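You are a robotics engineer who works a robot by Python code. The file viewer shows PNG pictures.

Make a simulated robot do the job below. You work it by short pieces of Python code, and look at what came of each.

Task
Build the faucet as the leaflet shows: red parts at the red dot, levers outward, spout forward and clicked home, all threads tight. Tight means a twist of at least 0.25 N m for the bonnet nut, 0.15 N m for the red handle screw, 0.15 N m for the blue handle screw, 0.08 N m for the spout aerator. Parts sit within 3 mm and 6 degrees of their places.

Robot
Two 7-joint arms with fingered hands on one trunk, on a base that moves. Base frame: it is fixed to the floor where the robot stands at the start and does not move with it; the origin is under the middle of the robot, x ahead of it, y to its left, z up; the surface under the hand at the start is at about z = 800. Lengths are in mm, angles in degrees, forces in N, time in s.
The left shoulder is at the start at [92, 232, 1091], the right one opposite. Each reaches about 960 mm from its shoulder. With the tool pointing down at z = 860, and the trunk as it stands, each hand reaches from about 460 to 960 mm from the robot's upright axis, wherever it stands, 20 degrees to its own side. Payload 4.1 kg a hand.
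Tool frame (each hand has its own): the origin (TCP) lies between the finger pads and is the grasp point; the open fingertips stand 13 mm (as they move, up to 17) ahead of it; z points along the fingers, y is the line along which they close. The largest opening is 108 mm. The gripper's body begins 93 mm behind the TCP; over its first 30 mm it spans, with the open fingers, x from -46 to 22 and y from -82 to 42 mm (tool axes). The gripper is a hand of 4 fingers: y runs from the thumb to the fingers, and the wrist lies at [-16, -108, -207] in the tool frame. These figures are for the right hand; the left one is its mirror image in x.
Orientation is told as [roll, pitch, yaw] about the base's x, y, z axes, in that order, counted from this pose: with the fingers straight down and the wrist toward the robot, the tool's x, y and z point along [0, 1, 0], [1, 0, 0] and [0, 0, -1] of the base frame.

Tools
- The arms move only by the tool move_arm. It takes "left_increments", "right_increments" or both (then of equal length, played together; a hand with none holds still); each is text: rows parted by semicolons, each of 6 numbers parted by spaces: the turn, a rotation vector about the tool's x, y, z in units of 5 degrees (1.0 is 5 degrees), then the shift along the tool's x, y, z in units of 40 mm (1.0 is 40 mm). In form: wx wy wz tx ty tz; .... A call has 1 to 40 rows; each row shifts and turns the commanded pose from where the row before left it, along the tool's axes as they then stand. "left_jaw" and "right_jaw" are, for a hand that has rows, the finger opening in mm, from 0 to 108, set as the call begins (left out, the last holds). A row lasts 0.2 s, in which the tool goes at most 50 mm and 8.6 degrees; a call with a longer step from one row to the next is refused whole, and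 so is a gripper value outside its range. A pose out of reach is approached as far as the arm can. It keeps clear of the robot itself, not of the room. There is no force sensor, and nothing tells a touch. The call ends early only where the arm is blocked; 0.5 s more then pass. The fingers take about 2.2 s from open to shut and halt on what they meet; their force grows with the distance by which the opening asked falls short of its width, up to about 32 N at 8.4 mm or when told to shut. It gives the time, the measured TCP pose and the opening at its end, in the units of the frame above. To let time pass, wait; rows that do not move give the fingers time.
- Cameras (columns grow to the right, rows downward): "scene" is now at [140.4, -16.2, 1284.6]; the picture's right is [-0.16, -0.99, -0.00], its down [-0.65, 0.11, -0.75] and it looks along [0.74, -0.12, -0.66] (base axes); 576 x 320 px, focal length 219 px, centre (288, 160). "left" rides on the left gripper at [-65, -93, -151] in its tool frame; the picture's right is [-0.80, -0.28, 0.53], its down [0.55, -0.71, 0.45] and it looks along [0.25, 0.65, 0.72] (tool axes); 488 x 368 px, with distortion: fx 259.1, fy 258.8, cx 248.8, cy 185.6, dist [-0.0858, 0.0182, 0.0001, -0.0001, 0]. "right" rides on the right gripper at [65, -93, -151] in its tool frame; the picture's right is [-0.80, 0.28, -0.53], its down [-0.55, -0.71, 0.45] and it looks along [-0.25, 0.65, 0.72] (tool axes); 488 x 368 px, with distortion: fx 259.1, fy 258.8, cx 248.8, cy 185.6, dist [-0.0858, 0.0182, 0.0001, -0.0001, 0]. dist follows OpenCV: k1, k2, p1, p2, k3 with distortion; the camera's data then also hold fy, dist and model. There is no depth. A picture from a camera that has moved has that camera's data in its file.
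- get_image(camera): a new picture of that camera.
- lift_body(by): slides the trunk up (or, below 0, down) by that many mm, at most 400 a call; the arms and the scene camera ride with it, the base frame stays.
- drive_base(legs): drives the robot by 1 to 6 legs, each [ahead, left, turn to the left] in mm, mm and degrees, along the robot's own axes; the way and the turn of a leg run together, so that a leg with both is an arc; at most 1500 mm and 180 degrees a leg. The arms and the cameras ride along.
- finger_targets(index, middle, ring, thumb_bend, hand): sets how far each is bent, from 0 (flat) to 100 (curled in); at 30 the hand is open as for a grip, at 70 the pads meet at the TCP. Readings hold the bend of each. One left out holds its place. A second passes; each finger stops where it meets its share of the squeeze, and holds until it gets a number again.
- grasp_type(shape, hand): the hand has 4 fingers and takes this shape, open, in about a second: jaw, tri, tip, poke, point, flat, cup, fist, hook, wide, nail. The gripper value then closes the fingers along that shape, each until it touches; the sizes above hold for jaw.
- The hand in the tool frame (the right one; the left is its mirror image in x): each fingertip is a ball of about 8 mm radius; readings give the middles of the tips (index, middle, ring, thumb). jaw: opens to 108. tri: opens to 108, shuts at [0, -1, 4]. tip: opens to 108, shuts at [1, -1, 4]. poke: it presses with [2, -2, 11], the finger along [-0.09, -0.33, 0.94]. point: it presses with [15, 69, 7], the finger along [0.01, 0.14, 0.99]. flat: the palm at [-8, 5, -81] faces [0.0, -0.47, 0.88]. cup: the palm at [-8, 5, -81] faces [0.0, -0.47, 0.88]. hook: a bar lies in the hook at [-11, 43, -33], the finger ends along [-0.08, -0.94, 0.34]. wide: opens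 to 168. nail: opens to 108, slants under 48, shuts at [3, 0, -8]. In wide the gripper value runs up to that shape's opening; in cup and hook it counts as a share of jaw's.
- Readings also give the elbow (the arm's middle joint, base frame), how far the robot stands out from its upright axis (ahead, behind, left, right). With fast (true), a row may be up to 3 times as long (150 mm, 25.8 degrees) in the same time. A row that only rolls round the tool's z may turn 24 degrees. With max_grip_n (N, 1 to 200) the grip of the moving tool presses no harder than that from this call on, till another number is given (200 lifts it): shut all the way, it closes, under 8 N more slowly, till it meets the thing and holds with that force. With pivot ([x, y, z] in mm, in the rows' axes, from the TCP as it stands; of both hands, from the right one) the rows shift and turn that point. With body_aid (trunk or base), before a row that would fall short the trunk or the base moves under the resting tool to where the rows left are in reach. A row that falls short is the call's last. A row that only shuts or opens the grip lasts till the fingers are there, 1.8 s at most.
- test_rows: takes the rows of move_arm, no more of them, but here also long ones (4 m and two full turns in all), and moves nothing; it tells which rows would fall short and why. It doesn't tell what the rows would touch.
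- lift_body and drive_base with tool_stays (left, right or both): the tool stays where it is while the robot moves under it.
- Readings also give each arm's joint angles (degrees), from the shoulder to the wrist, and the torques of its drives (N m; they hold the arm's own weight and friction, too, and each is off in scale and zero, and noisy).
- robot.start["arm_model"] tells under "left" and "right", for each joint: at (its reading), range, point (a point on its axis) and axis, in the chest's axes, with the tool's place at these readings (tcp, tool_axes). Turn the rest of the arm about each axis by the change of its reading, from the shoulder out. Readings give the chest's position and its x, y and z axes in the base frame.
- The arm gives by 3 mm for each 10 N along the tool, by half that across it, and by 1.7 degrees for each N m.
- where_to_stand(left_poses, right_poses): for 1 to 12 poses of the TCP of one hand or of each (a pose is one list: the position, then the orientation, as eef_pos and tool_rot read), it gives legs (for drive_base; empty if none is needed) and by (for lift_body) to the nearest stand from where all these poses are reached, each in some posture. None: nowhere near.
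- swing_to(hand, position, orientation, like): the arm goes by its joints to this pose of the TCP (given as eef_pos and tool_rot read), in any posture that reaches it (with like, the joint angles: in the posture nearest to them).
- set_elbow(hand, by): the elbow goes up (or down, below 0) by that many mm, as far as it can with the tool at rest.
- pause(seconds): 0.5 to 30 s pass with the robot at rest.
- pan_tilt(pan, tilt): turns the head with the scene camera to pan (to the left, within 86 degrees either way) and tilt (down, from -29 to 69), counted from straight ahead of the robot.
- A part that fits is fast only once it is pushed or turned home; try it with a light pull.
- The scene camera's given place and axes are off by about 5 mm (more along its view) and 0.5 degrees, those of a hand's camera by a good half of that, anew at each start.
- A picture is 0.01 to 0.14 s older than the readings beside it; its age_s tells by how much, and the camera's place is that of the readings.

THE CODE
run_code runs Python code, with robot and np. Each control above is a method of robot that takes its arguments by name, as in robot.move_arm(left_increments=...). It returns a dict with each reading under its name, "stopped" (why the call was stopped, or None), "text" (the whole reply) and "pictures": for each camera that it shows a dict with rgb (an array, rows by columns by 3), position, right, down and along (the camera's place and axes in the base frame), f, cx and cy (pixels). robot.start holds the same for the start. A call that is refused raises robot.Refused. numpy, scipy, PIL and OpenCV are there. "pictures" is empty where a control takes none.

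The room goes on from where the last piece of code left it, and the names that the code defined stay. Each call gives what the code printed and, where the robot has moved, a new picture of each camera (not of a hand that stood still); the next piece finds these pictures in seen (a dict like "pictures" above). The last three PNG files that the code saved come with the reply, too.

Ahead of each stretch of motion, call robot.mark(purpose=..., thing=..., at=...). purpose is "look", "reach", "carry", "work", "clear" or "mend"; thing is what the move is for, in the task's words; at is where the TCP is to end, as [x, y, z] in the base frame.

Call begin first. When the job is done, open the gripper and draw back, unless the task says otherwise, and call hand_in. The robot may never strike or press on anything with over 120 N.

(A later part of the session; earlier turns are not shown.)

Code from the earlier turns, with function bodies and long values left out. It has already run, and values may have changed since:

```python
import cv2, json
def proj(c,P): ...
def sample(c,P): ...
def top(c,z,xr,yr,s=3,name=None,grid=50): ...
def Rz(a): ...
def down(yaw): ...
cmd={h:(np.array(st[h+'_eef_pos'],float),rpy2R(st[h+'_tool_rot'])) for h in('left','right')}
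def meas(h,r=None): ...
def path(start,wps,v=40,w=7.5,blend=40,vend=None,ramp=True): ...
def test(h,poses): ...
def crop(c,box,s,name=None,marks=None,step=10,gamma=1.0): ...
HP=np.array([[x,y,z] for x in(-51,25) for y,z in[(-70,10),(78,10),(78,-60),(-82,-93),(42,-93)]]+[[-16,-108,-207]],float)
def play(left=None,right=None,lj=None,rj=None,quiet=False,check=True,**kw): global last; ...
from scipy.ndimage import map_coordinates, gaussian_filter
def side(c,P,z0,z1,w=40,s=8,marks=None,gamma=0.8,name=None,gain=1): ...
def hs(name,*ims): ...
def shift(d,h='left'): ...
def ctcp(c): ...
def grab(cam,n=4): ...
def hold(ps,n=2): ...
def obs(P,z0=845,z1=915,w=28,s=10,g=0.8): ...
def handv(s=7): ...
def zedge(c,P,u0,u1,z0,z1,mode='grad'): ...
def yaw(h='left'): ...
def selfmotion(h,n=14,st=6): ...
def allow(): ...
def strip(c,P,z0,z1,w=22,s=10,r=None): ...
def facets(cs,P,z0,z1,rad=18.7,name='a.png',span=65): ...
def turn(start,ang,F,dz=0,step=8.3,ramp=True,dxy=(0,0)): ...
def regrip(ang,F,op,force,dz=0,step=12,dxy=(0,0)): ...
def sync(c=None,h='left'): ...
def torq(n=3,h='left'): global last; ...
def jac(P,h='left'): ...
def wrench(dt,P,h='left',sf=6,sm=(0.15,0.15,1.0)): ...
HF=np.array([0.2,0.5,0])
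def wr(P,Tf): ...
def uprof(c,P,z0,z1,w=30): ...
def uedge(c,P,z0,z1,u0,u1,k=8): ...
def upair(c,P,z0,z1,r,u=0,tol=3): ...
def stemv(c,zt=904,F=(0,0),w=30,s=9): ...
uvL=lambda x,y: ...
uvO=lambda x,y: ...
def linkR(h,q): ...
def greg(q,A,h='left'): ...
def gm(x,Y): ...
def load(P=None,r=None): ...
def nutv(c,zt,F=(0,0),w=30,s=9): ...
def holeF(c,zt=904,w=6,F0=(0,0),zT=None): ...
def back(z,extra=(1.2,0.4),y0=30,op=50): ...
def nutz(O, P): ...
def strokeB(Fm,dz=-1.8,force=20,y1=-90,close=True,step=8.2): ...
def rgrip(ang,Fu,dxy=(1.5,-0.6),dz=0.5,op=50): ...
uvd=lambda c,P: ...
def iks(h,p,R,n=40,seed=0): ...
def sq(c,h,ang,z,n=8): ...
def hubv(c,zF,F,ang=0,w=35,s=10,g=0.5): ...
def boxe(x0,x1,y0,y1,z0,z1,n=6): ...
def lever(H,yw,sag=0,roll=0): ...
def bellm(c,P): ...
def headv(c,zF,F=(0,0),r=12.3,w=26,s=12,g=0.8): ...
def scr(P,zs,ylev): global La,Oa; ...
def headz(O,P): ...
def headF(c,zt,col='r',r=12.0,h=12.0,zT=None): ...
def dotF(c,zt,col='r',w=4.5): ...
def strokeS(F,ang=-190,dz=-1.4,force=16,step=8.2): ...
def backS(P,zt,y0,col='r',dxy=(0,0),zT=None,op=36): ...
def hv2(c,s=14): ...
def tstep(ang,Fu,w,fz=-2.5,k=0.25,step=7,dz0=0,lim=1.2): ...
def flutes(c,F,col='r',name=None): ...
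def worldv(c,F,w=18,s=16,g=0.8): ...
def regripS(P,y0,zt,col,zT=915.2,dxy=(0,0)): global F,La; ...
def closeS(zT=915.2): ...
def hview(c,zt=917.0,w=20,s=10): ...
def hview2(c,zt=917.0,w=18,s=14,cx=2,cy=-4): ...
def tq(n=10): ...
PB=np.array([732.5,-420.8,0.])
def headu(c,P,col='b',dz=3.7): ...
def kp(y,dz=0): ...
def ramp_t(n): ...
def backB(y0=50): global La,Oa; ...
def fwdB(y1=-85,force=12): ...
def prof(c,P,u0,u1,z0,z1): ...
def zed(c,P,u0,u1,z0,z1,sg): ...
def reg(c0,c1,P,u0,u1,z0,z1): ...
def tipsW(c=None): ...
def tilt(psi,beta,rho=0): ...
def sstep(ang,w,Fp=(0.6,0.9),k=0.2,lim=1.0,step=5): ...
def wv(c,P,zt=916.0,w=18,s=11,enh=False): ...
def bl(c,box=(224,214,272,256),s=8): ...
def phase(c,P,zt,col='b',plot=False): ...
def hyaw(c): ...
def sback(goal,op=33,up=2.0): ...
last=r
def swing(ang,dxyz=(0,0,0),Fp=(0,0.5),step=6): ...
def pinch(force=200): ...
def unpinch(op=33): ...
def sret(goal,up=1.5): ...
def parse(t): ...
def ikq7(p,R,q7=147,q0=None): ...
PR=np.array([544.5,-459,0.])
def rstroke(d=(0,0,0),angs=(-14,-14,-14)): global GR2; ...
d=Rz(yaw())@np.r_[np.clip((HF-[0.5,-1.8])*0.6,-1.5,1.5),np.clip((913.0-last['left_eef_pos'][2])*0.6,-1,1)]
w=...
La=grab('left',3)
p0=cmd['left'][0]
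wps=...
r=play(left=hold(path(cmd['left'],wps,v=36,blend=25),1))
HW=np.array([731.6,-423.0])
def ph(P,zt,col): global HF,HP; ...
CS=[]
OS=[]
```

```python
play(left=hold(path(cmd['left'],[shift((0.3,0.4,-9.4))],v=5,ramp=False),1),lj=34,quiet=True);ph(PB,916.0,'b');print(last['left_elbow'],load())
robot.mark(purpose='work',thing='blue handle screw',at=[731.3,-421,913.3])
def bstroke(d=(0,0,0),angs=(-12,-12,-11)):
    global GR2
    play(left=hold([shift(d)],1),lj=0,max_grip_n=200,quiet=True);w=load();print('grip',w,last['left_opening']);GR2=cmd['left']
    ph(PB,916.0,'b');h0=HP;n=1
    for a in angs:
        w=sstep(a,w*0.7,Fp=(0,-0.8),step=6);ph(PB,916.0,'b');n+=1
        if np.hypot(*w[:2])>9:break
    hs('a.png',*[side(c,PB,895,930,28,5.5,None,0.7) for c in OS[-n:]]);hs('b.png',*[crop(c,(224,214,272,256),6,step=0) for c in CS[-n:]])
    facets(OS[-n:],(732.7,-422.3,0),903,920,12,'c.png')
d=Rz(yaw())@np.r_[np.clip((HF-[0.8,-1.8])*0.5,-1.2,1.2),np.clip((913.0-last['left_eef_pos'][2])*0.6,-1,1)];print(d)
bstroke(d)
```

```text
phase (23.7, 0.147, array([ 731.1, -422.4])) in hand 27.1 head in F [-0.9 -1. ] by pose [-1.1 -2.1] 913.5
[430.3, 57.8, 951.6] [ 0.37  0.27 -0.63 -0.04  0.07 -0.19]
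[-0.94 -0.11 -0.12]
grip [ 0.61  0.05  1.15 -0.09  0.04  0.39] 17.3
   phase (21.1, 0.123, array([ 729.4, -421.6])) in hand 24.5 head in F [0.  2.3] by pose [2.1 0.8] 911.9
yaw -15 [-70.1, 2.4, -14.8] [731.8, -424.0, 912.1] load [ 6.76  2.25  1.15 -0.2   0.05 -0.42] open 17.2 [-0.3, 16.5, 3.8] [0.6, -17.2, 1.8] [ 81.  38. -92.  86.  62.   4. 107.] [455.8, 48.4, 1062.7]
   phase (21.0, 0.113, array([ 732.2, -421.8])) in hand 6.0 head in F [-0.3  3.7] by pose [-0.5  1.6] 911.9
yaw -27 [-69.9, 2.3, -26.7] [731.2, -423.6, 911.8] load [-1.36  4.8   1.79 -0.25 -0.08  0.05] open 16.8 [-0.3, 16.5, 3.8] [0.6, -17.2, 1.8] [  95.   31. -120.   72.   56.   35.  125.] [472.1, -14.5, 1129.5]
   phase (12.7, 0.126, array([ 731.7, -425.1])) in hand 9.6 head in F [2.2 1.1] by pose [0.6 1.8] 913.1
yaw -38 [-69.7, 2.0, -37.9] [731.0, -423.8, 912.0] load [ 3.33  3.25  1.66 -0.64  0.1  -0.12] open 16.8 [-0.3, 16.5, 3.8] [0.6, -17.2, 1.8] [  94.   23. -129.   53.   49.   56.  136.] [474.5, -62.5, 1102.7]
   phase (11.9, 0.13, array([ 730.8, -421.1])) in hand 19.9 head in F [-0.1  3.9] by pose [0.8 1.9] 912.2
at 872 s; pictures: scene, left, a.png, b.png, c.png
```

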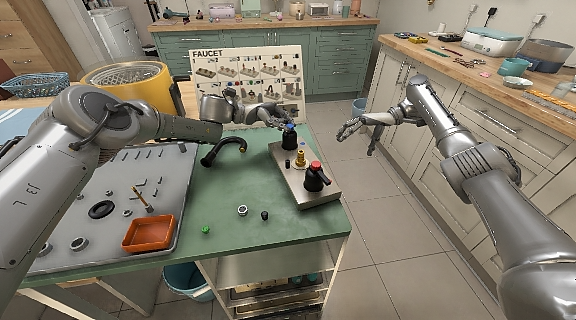

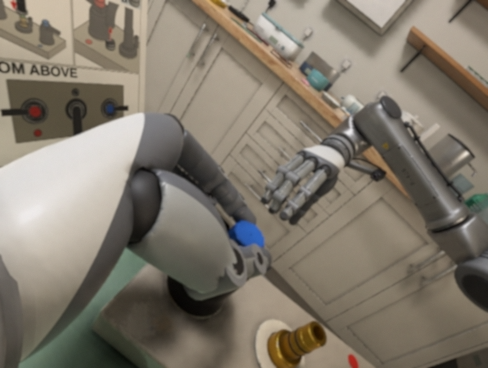

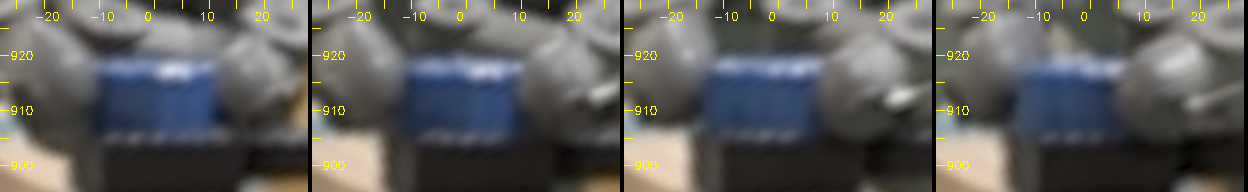

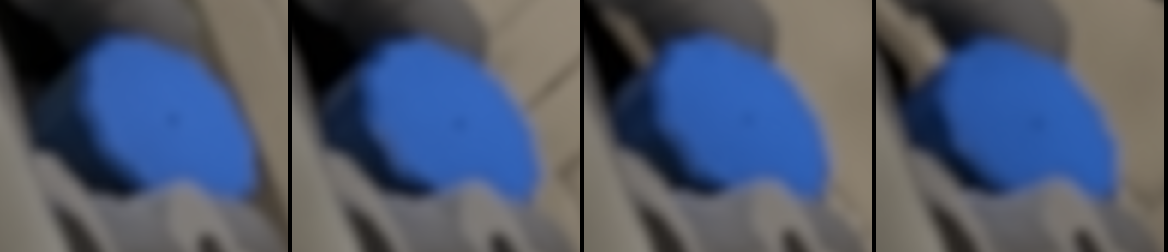

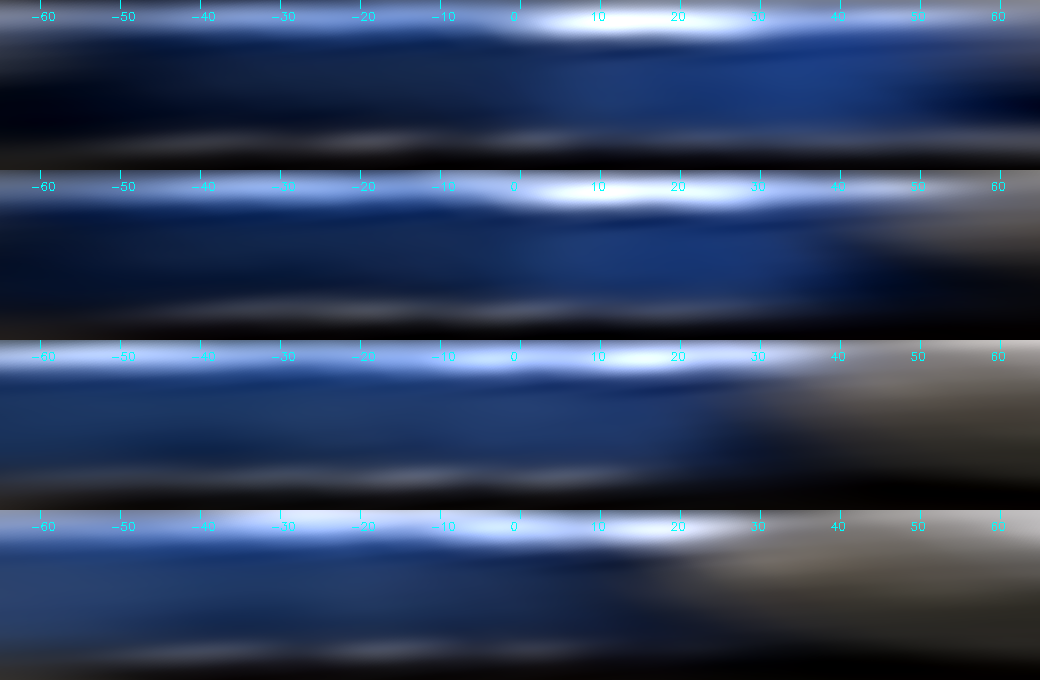

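```python
robot.mark(purpose='reach',thing='blue lever',at=[779,-414,905])
play(left=[cmd['left']],lj=38,quiet=True);La=grab('left',3);sync(La)
p0=cmd['left'][0]
wps=[(p0+[0,0,28],cmd['left'][1]),((765,-412,955),tilt(-48,25)),((778,-414,932),down(-58))]
ps=path(cmd['left'],wps,v=36,w=8,blend=25);test('left',ps+[((778,-414,904),down(-58))])
r=play(left=hold(ps,1),lj=34);print(r['left_elbow'])
La=grab('left',10);Oa=grab('right',8)
hs('a.png',top(La,904.5,(690,810),(-470,-370),6,grid=20),side(Oa,PB,870,960,75,5,None,0.7))
hs('b.png',top(La,833.5,(560,800),(-520,-340),4,grid=20))
```

```text
every row is in reach
left fingertips at the last pose, as now bent (base frame): [[792.0, -438.0, 898.0], [783.0, -406.0, 955.0], [797.0, -394.0, 962.0], [765.0, -391.0, 899.0]]
left t 876.4 pos [ 777.3 -416.5  929.5] rot [-0.2, -0.1, -58.3] err [-0.7 -2.5 -2.5] [-0.19  0.12 -0.3 ] open 34.3 q [ 109   19 -129   45   -6   41  134] 
[456.8, -120.5, 1195.3]
at 876 s; pictures: scene, left, a.png, b.png
```

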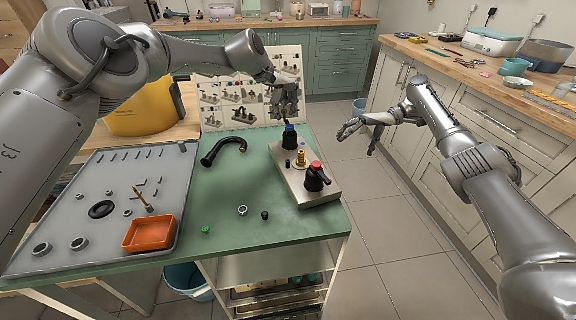

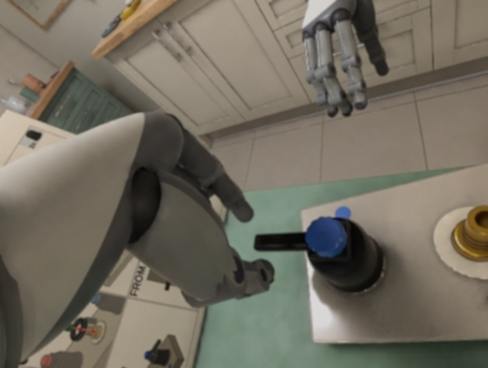

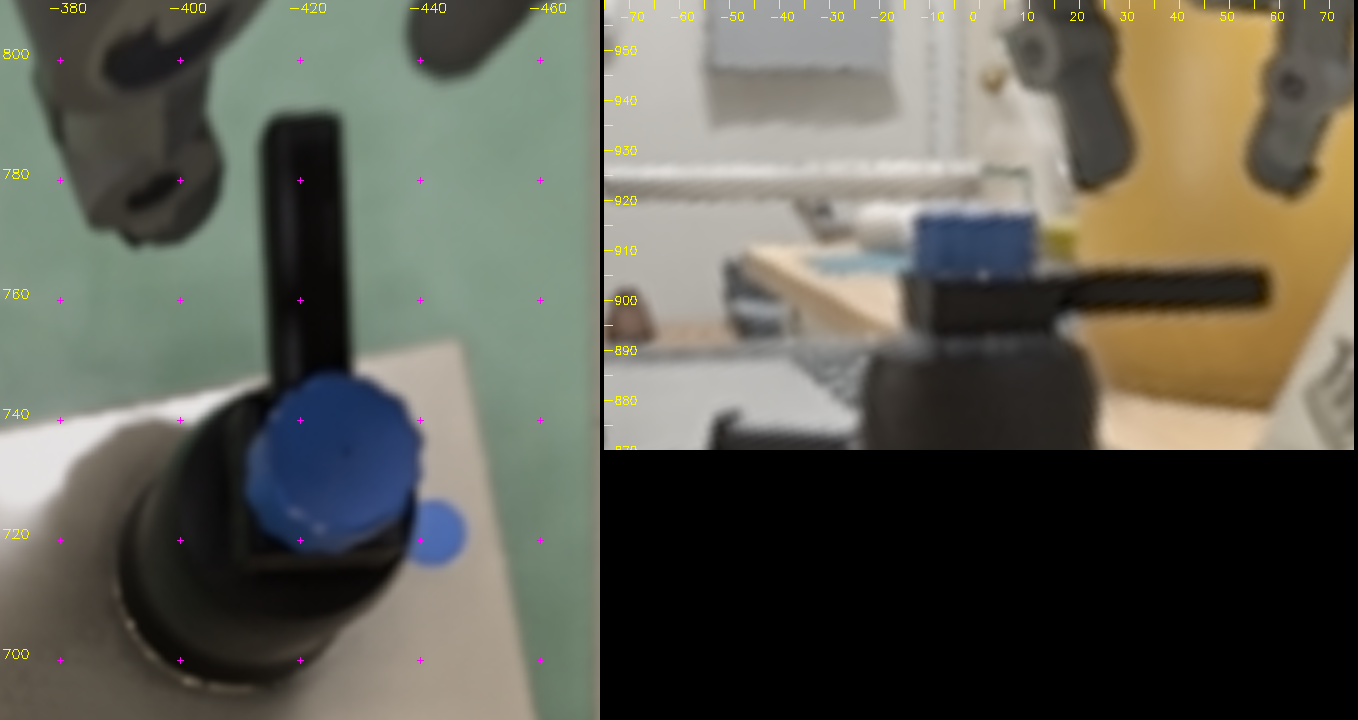

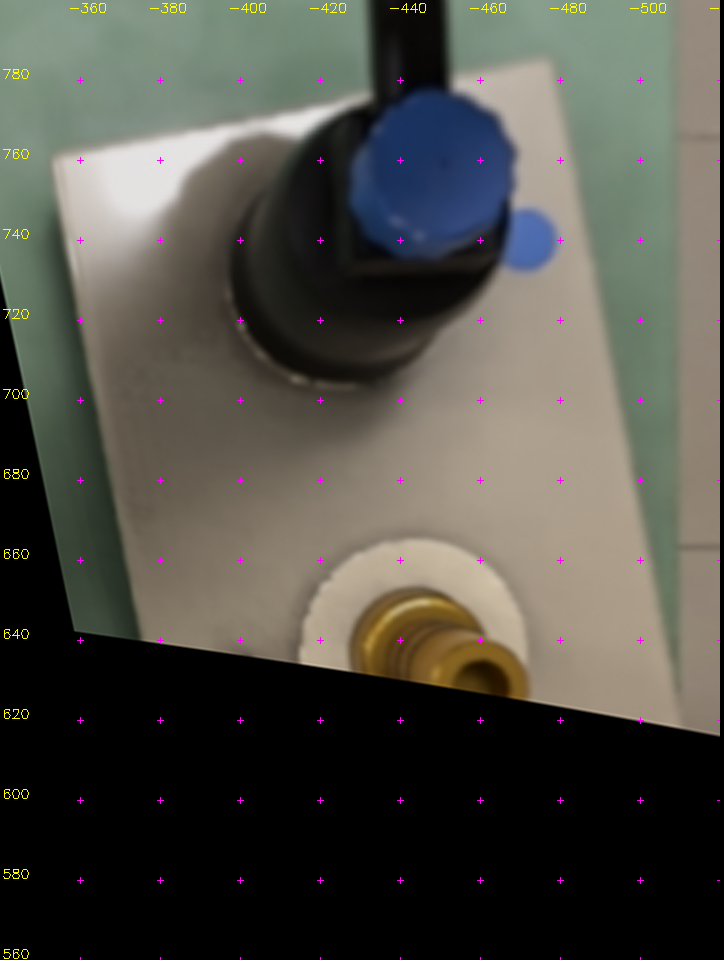

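```python
T=(ctcp(La)[0]*2+meas('left')[0])/3;print(ctcp(La)[0])
goal=np.array([773.4,-414.8,905.0]);d=goal-T
r=play(left=hold(path(cmd['left'],[shift(d*[1,1,0.2]),shift(d)],v=10,blend=4),1),lj=44);print(load(),r['left_fingertips'])
La=grab('left',10);Oa=grab('right',8);print(tipsW(La))
hs('a.png',top(La,904.5,(690,810),(-470,-370),6,grid=20),side(Oa,PB,870,960,75,5,None,0.7))
```

```text
[ 777.87 -416.1   929.42]
left t 877.6 pos [ 775.  -414.5  905.3] rot [-0.2, -0.1, -58.3] err [ 1.28 -1.94 -2.26] [-0.19  0.12 -0.3 ] open 42.2 q [ 108   19 -128   48   -7   38  134] 
[ 0.39 -0.82  0.58 -0.15  0.05 -0.12] [[-0.2, 30.3, 4.6], [9.4, -4.2, -50.5], [27.2, -8.4, -60.1], [2.2, -29.9, 3.4]]
[[ 788.64 -439.81  899.25]
 [ 778.82 -405.21  954.26]
 [ 791.79 -392.26  963.78]
 [ 759.06 -387.32  900.34]]
at 878 s; pictures: scene, left, a.png
```

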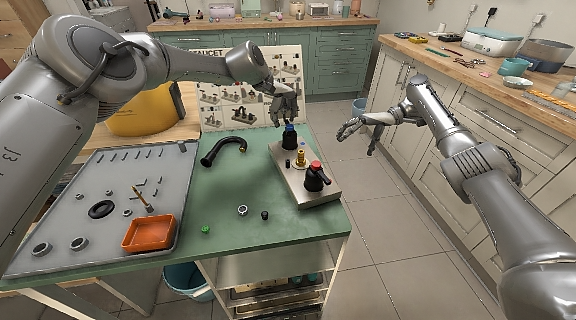

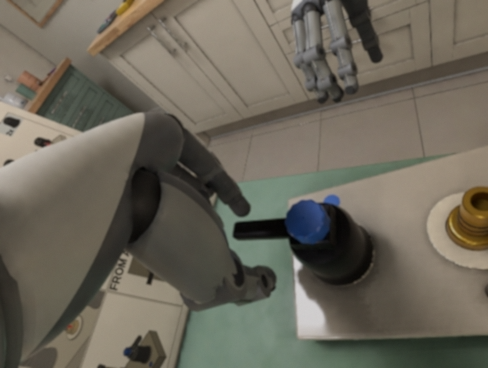

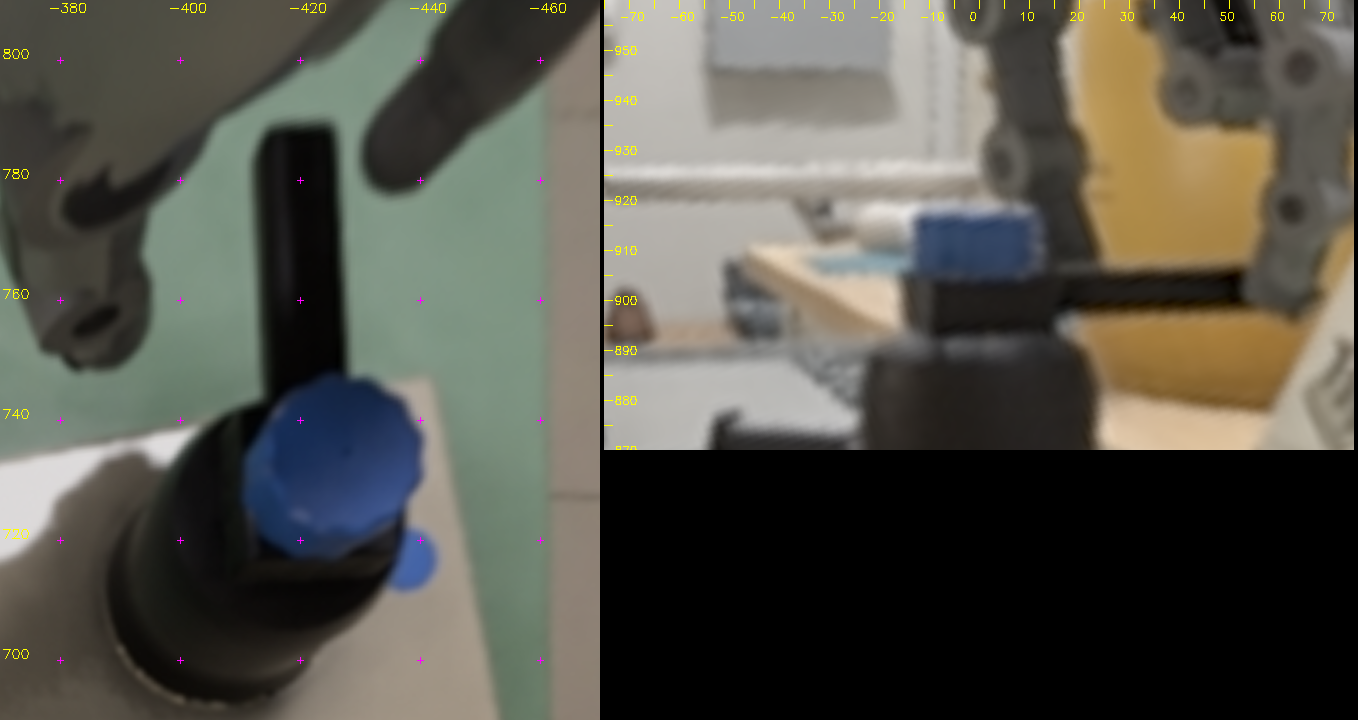

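```python
robot.mark(purpose='work',thing='blue lever',at=[774,-414.5,904])
r=play(left=hold([shift((-0.5,0,-1.2))],2),lj=10,max_grip_n=5);print(load(),r['left_fingertips'])
La=grab('left',10);print(tipsW(La))
hs('a.png',top(La,904.5,(690,810),(-470,-370),6,grid=20))
```

```text
left t 878.7 pos [ 774.2 -416.   904.6] rot [-0.2, -0.2, -58.3] err [ 0.98 -3.44 -1.76] [-0.28  0.06 -0.3 ] open 25.0 q [ 108   19 -128   48   -7   37  134] 
[-1.48  3.33  0.36 -0.12  0.12 -0.13] [[-0.4, 20.9, 5.5], [9.1, -4.0, -55.1], [26.9, -7.1, -63.4], [0.0, -17.2, 1.8]]
[[ 784.49 -434.54  898.65]
 [ 779.74 -408.14  959.18]
 [ 793.31 -396.15  967.39]
 [ 764.89 -401.85  902.3 ]]
at 883 s; pictures: scene, left, a.png
```

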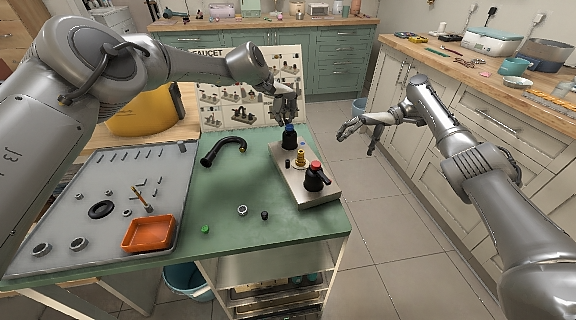

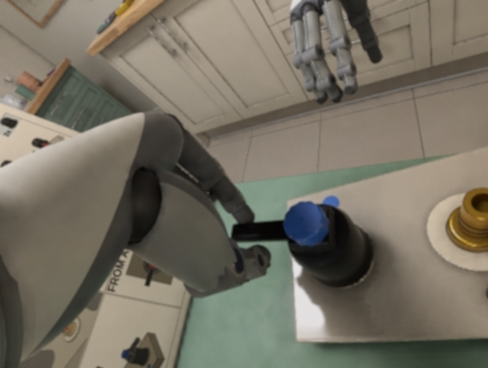

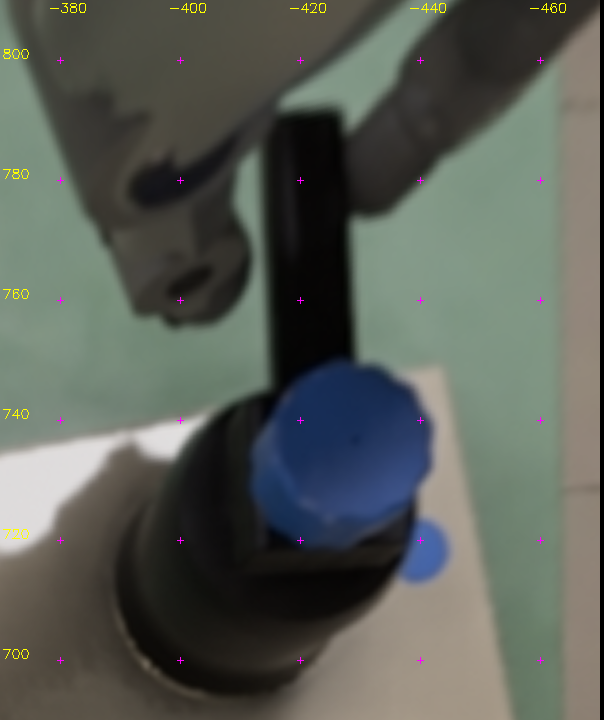

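```python
def levang(c,P,a0,z=904.5,sg=-1):
    """direction of one long edge of a lever arm; sg -1: its clockwise side"""
    e=np.array([np.cos(np.radians(a0)),np.sin(np.radians(a0))]);n=np.array([-e[1],e[0]]);rs=np.arange(22,44,1.);vs=np.arange(0,16,0.1)*sg
    W=np.array(P[:2])+rs[:,None,None]*e+vs[None,:,None]*n;g=sample(c,np.dstack([W,np.full(W.shape[:2],z)])).astype(np.float32).sum(2)
    d=np.gradient(gaussian_filter(g,(0,3)),axis=1);v=vs[d.argmax(1)];k=np.polyfit(rs,v,1);return round(a0+np.degrees(np.arctan(k[0])),1),round(np.polyval(k,40),1)
O0=grab('right',8);print(levang(La,(731,-423.5),5))
r=play(left=hold([cmd['left']],1),lj=0,max_grip_n=14,quiet=True);w=load();print(w,r['left_opening'],r['left_fingertips'][0],r['left_fingertips'][3])
ims=[]
for i in range(4):
    La=grab('left',8);Oa=grab('right',6);print('  lever',levang(La,(731,-423.5),5),'deck',reg(O0,Oa,PB,-35,35,820,850)[0]);ims.append(top(La,904.5,(700,800),(-460,-380),4.5,grid=20))
    if w[1]>6.5 or i==3:break
    r=play(left=[shift((-0.2,1.3,0))],quiet=True);w=load();print(w,r['left_eef_pos'],r['left_opening'])
hs('a.png',*ims)
```

```text
(np.float64(-1.7), np.float64(-9.1))
[-2.37  5.49  0.42  0.02  0.05  0.04] 20.8 [0.2, 17.8, 3.8] [-0.8, -10.1, 0.5]
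  lever (np.float64(-6.0), np.float64(-9.2)) deck [-0.07  0.23]
[-2.48  7.43 -0.23  0.04  0.07  0.03] [773.5, -415.3, 903.6] 20.7
  lever (np.float64(-9.4), np.float64(-8.4)) deck [-0.61  0.34]
at 891 s; pictures: scene, a.png
```

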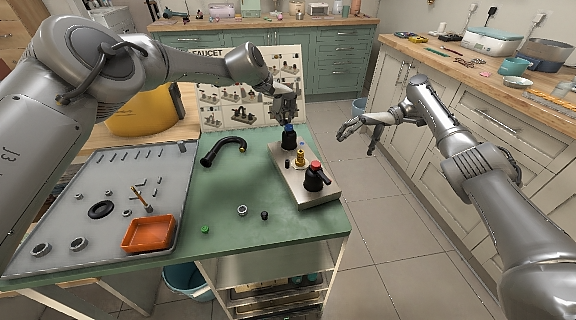

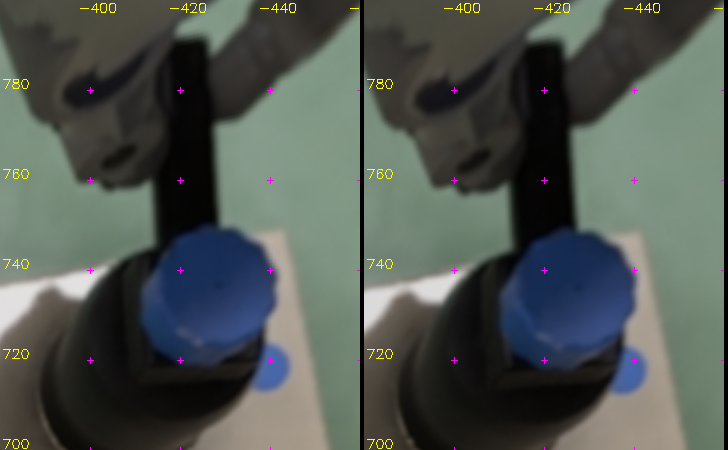

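```python
robot.mark(purpose='mend',thing='blue handle screw',at=[731.3,-421,913.3])
play(left=[shift((0.2,-1.3,0))],lj=40,quiet=True,max_grip_n=200);La=grab('left',3);sync(La)
p0=cmd['left'][0]
wps=[(p0+[0,0,32],cmd['left'][1]),((745,-415,955),tilt(-38,45,1.5)),((731,-420,945),tilt(-27,70,2.5)),((731,-420.5,922),tilt(-27,70,2.5))]
ps=path(cmd['left'],wps,v=36,w=8,blend=20)
r=play(left=hold(ps,1),lj=38);print(r['left_elbow'],load())
CS=[];OS=[];ph(PB,916.0,'b');print('O bell',upair(OS[-1],PB,865,880,23.3,0,3),reg(O0,OS[-1],PB,-35,35,820,850)[0],reg(O0,OS[-1],PR,-35,35,820,850)[0])
hs('a.png',side(OS[-1],PB,880,950,65,6.5,None,0.7),top(CS[-1],916,(690,780),(-465,-375),6,grid=20))
```

```text
left t 895.3 pos [ 731.3 -421.1  922.3] rot [-70.0, 2.4, -27.1] err [ 0.3 -0.6  0.3] [-0.05 -0.09 -0.1 ] open 40.6 q [  84   33 -100   66   21   32  148] 
[466.3, 14.2, 1067.0] [ 1.12  0.19  0.65 -0.45 -0.02 -0.05]
   phase (13.4, 0.127, array([ 729.8, -420.2])) in hand 10.7 head in F [ 0.6 -0.1] by pose [ 2.3 -1.7] 923.1
O bell (-24.1, 23.3, -0.4) [-0.58  0.22] [ 0.13 -0.21]
at 895 s; pictures: scene, left, a.png
```

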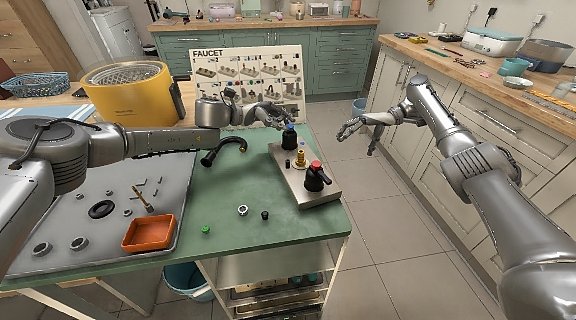

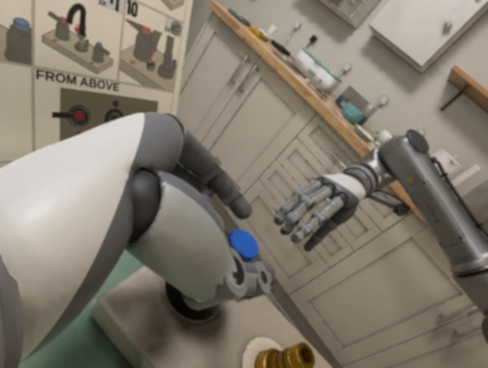

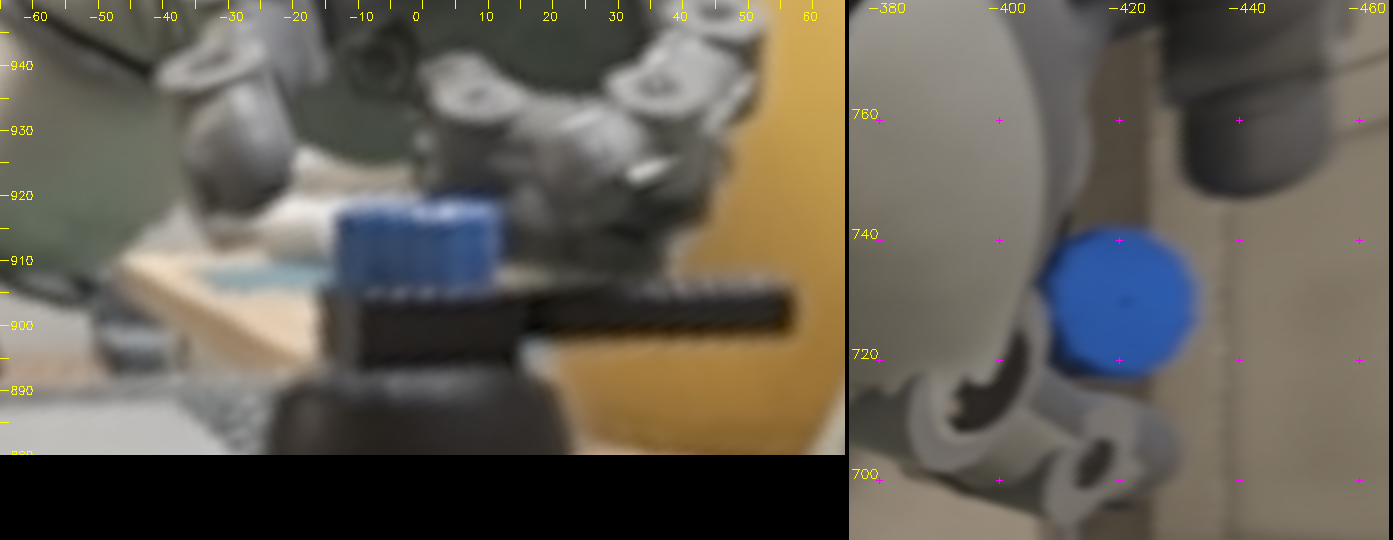

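```python
HW=np.array([730.8,-421.2])
play(left=hold(path(cmd['left'],[shift((0.5,1.3,-9.8))],v=5,ramp=False),1),lj=34,quiet=True);ph(PB,916.0,'b');print(last['left_elbow'],load())
d=Rz(yaw())@np.r_[np.clip((HF-[0.8,-1.8])*0.4,-1.0,1.0),np.clip((913.2-last['left_eef_pos'][2])*0.6,-1,1)];print(d)
play(left=hold([shift(d)],1),lj=0,max_grip_n=200,quiet=True);w=load();print('grip',w,last['left_opening']);GL=cmd['left'];ph(PB,916.0,'b');n=1
for a in (12,12,10):
    w=sstep(a,w*0.7,Fp=(0,-0.8),step=6);ph(PB,916.0,'b');n+=1
    if np.hypot(*w[:2])>9 or last['left_elbow'][2]<945:break
hs('a.png',*[side(c,PB,890,930,62,3.1,None,0.7) for c in OS[-n:]]);hs('b.png',*[crop(c,(224,214,272,256),6,step=0) for c in CS[-n:]])
```

```text
phase (13.9, 0.171, array([ 731.9, -419.6])) in hand 11.1 head in F [ 0.5 -2.6] by pose [-0.5 -4.3] 912.5
[465.1, 13.0, 1062.1] [ 1.17  0.08  0.5  -0.43  0.12 -0.17]
[-0.92 -0.64  0.9 ]
grip [ 0.12  0.16  0.56 -0.41 -0.07  0.13] 22.8
   phase (14.1, 0.13, array([ 731.3, -419.3])) in hand 11.3 head in F [ 1.  -1.2] by pose [ 1.5 -3.3] 914.7
yaw -15 [-70.0, 2.4, -15.4] [730.8, -419.0, 913.9] load [ 5.43 -1.13  3.36 -0.25  0.23 -0.43] open 19.8 [0.0, 18.4, 3.4] [-0.6, -15.9, 1.7] [ 78.  38. -90.  80.  20.  10. 145.] [451.7, 52.2, 1041.7]
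   phase (21.4, 0.097, array([ 731.6, -421.5])) in hand 7.1 head in F [ 3.  -1.8] by pose [ 1.3 -1.9] 914.8
yaw -3 [-70.2, 2.5, -3.5] [728.8, -419.3, 915.2] load [ 2.6  -1.69 -0.5  -0.15  0.26 -0.49] open 19.3 [-0.1, 18.9, 3.6] [-0.2, -14.8, 1.3] [ 70.  38. -79.  90.  15. -11. 146.] [439.9, 69.2, 995.4]
   phase (4.2, 0.109, array([ 731.4, -421.4])) in hand 7.8 head in F [ 3.  -1.7] by pose [ 2.3 -1.7] 915.2
yaw 7 [-69.9, 2.2, 6.6] [728.3, -419.6, 915.3] load [ 2.44 -0.36 -0.42 -0.14  0.17 -0.44] open 19.3 [-0.1, 18.9, 3.6] [-0.2, -14.8, 1.3] [ 65.  36. -72.  95.   8. -28. 149.] [431.8, 66.0, 965.8]
   phase (14.7, 0.067, array([ 730. , -421.5])) in hand 8.3 head in F [ 2.8 -1.3] by pose [ 3.  -1.5] 915.2
at 900 s; pictures: scene, left, a.png, b.png
```

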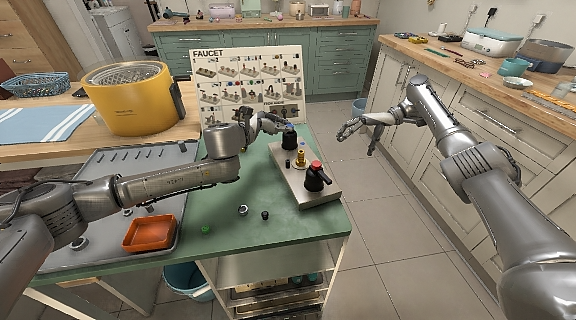

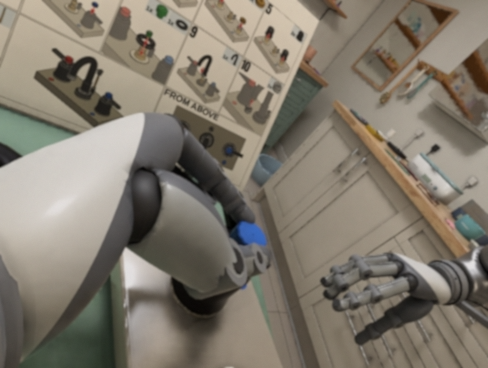

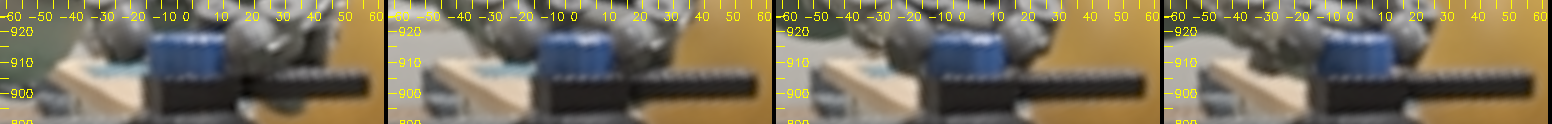

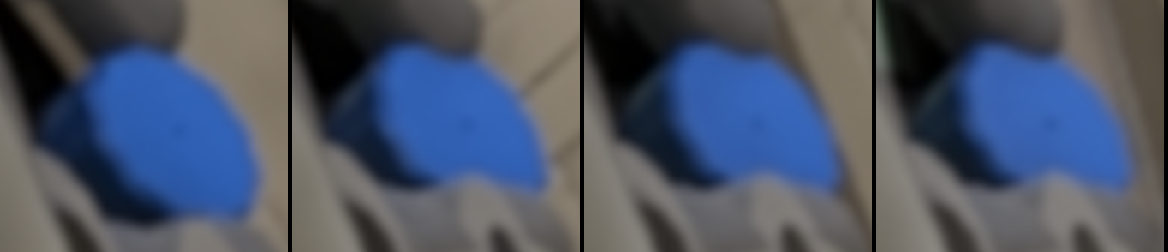

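```python
play(left=[cmd['left']],lj=34,quiet=True)
sret((GL[0]+[0.3,0,-0.8],Rz(-2)@GL[1]),0.8);ph(PB,916.0,'b')
d=Rz(yaw())@np.r_[np.clip((HF-[1.2,-2.2])*0.4,-1.0,1.0),np.clip((913.2-last['left_eef_pos'][2])*0.6,-1,1)];print(d)
play(left=hold([shift(d)],1),lj=0,max_grip_n=200,quiet=True);w=load();print('grip',w,last['left_opening'])
w=swing(38,(0,0,-0.5),Fp=(0,-0.8),step=6.5);ph(PB,916.0,'b')
hs('a.png',*[side(c,PB,890,930,62,6,None,0.7) for c in OS[-2:]])
```

```text
back [731.3, -419.7, 914.3] [469.2, 2.6, 1071.1] [ 2.55 -0.18 -0.29]
   phase (11.0, 0.195, array([ 731.1, -420.8])) in hand 10.3 head in F [ 0.4 -0.8] by pose [ 0.3 -1.4] 914.5
[-0.15  0.44 -0.66]
grip [ 1.84  0.23  2.3  -0.52 -0.01  0.1 ] 18.6
yaw 9 [729.0, -420.3, 913.3] load [ 8.09  1.12  0.79 -0.26 -0.01 -0.41] open 18.5 [-0.6, 18.6, 4.5] [0.4, -15.7, 1.8] [ 62.  34. -68.  96.   8. -32. 145.] [425.2, 56.4, 944.3]
   phase (18.3, 0.12, array([ 731.1, -421.3])) in hand 9.4 head in F [ 2.6 -2.7] by pose [ 2.  -1.9] 914.2
at 907 s; pictures: scene, a.png
```

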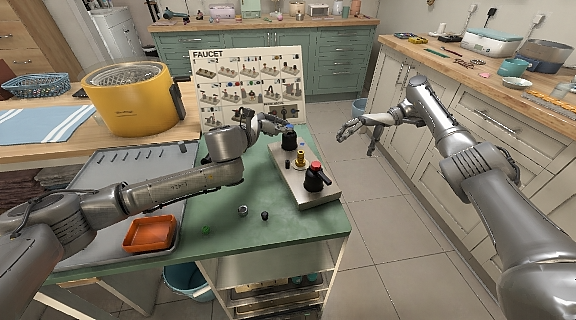

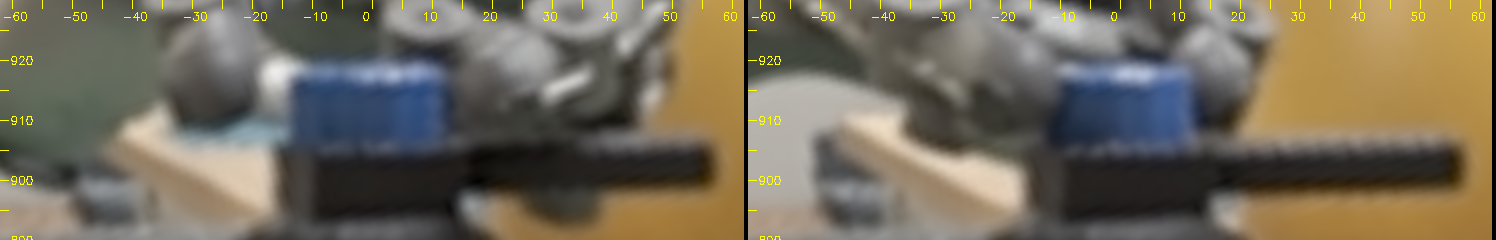

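```python
robot.mark(purpose='mend',thing='blue lever',at=[773.8,-411.7,904])
play(left=[cmd['left']],lj=40,quiet=True);La=grab('left',3);sync(La)
p0=cmd['left'][0]
wps=[(p0+[0,0,28],cmd['left'][1]),((755,-412,955),tilt(-30,35)),((774,-412,935),down(-58)),((774,-412,918),down(-58))]
ps=path(cmd['left'],wps,v=36,w=8,blend=20)
r=play(left=hold(ps,1),lj=48);print(r['left_elbow'])
La=grab('left',10);print(ctcp(La)[0],tipsW(La))
hs('a.png',top(La,904.5,(690,810),(-470,-370),6,grid=20),top(La,833.5,(620,800),(-520,-340),4,grid=20))
```

```text
left t 912.7 pos [ 773.8 -413.4  917.4] rot [-0.1, -0.1, -58.1] err [-0.2 -1.4 -0.6] [-0.14  0.03 -0.1 ] open 48.6 q [ 111   19 -134   50    1   37  130] 
[456.5, -120.1, 1203.5]
[ 771.79 -413.85  915.78] [[ 788.89 -441.13  911.37]
 [ 777.98 -405.85  966.77]
 [ 790.77 -392.83  976.25]
 [ 758.41 -384.63  912.79]]
at 913 s; pictures: scene, left, a.png
```

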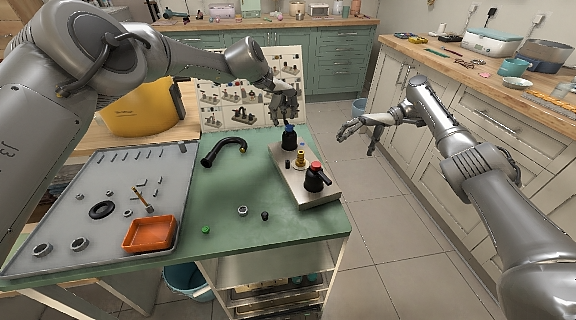

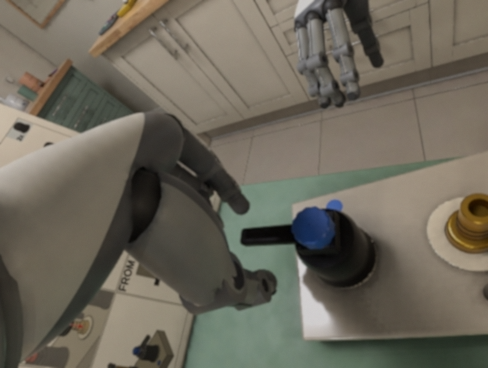

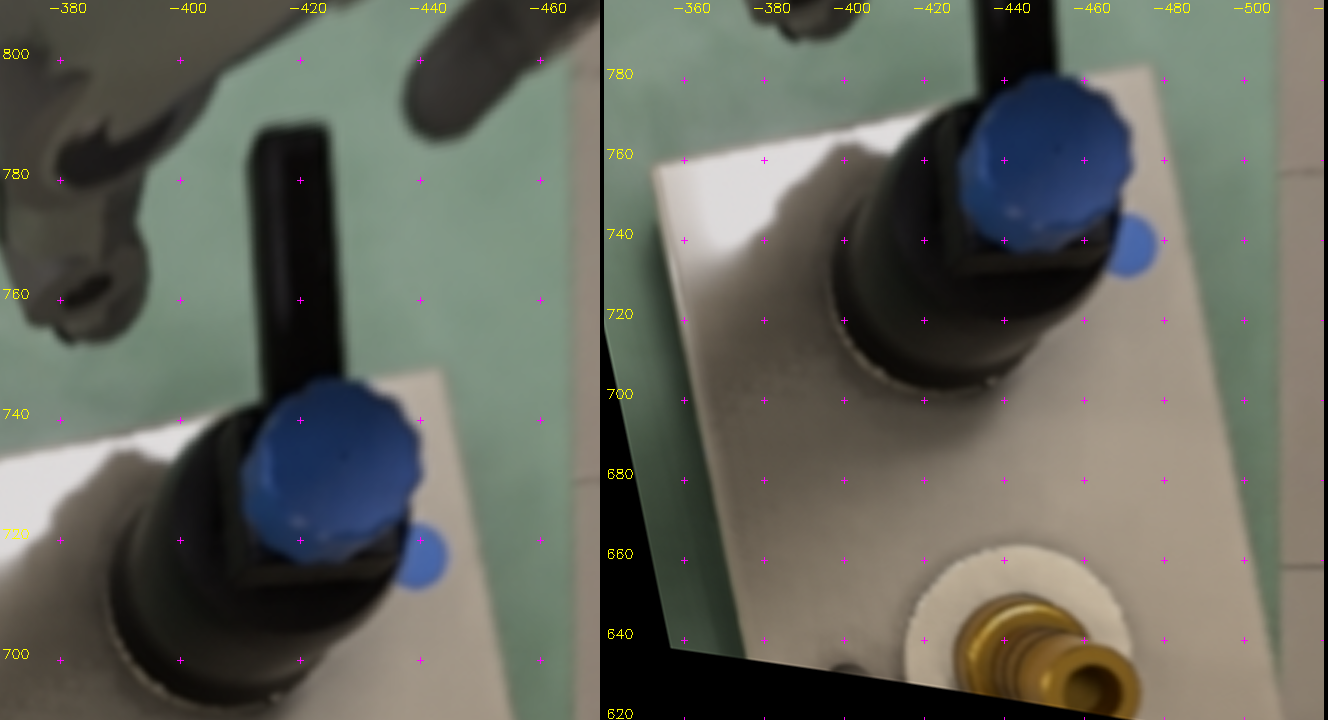

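```python
r=play(left=hold(path(cmd['left'],[shift((0,0,-12.5))],v=7,ramp=False),1),lj=44,quiet=True)
r=play(left=hold([cmd['left']],2),lj=8,max_grip_n=6);print(load(),r['left_fingertips'])
La=grab('left',10);print(tipsW(La))
hs('a.png',top(La,904.5,(690,810),(-470,-370),6,grid=20))
```

```text
left t 915.8 pos [ 774.8 -413.5  904.4] rot [-0.1, -0.1, -58.2] err [ 0.8 -1.5 -1.1] [-0.14  0.03 -0.2 ] open 18.9 q [ 109   19 -132   49   -2   36  131] 
[-0.65  1.75 -0.02 -0.21  0.14 -0.16] [[-0.9, 16.1, 4.0], [8.8, -3.0, -63.1], [27.5, -4.7, -71.1], [-0.1, -13.2, 2.0]]
[[ 781.45 -428.66  900.27]
 [ 779.71 -407.23  967.34]
 [ 794.76 -395.98  975.33]
 [ 766.79 -403.27  902.24]]
at 916 s; pictures: scene, left, a.png
```

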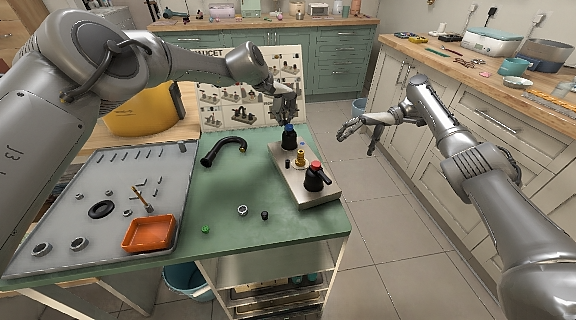

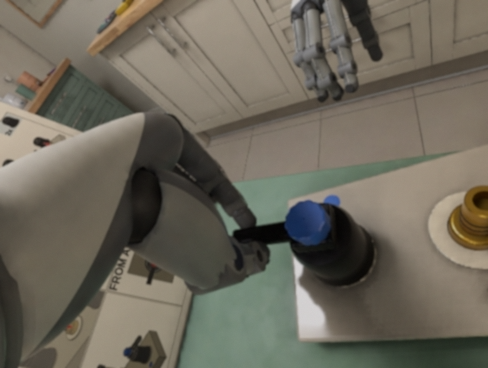

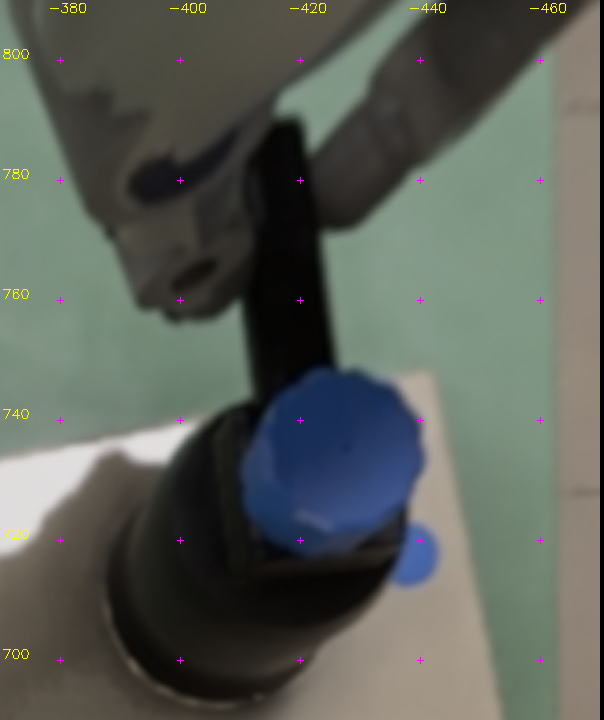

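```python
def levang(c,P,a0,z=904.5,sg=-1,r0=24,r1=40,vmax=11):
    e=np.array([np.cos(np.radians(a0)),np.sin(np.radians(a0))]);n=np.array([-e[1],e[0]]);rs=np.arange(r0,r1,1.);vs=np.arange(0,vmax,0.05)*sg
    W=np.array(P[:2])+rs[:,None,None]*e+vs[None,:,None]*n;uv=proj(c,np.dstack([W,np.full(W.shape[:2],z)])).astype(np.float32)-0.5
    g=cv2.remap(np.asarray(c['rgb'],np.float32),uv[...,0],uv[...,1],cv2.INTER_CUBIC).sum(2)
    d=np.gradient(gaussian_filter(g,(0,6)),axis=1);v=vs[d.argmax(1)];k=np.polyfit(rs,v,1);return round(float(a0+np.degrees(np.arctan(k[0]))),1),round(float(np.polyval(k,40)),1)
r=play(left=hold([shift((-0.3,1.7,0)),shift((-0.6,3.4,0))],1));print(load())
La=grab('left',10)
hs('a.png',top(La,904.5,(690,810),(-470,-370),6,grid=20))
```

```text
left t 916.9 pos [ 773.8 -410.5  905.7] rot [-0.1, -0.1, -58.1] err [ 0.4 -1.9  0.2] [-0.14  0.03 -0.1 ] open 18.9 q [ 108   20 -128   49   -7   37  134] 
[-0.72  0.37  0.76 -0.13  0.17 -0.2 ]
at 917 s; pictures: scene, left, a.png
```

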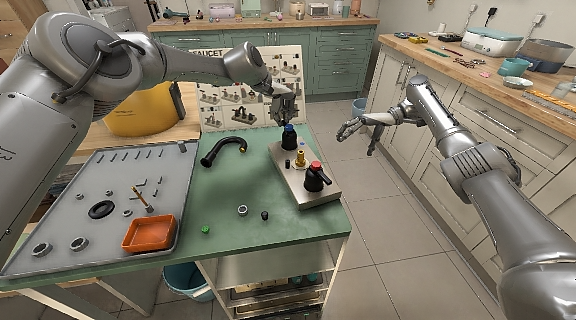

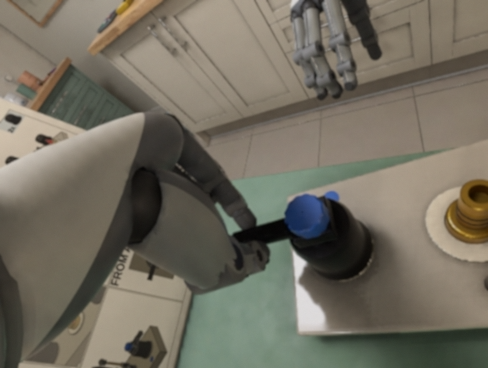

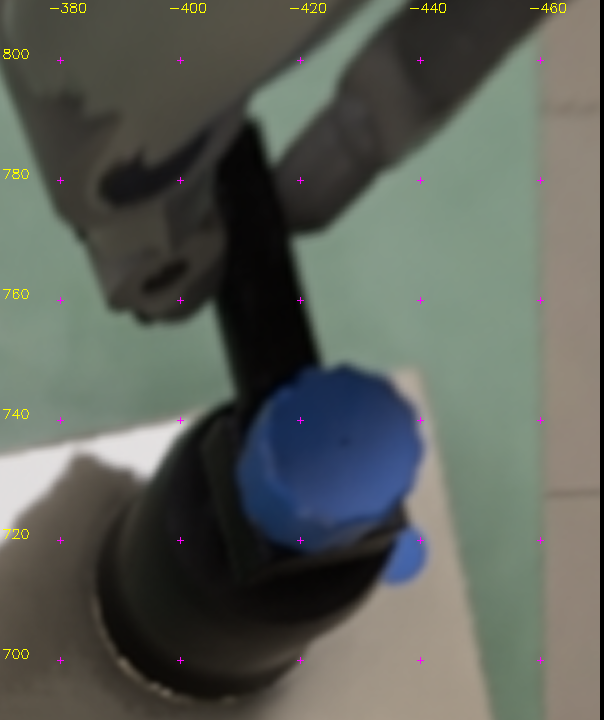

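```python
r=play(left=[shift((0.2,-1.3,0))],quiet=True)
r=play(left=[cmd['left']],lj=40,quiet=True,max_grip_n=200)
La=grab('left',10);print(levang(La,(730,-422),12))
hs('a.png',top(La,904.5,(690,810),(-470,-370),6,grid=20))
```

```text
(13.4, -4.6)
at 920 s; pictures: scene, left, a.png
```

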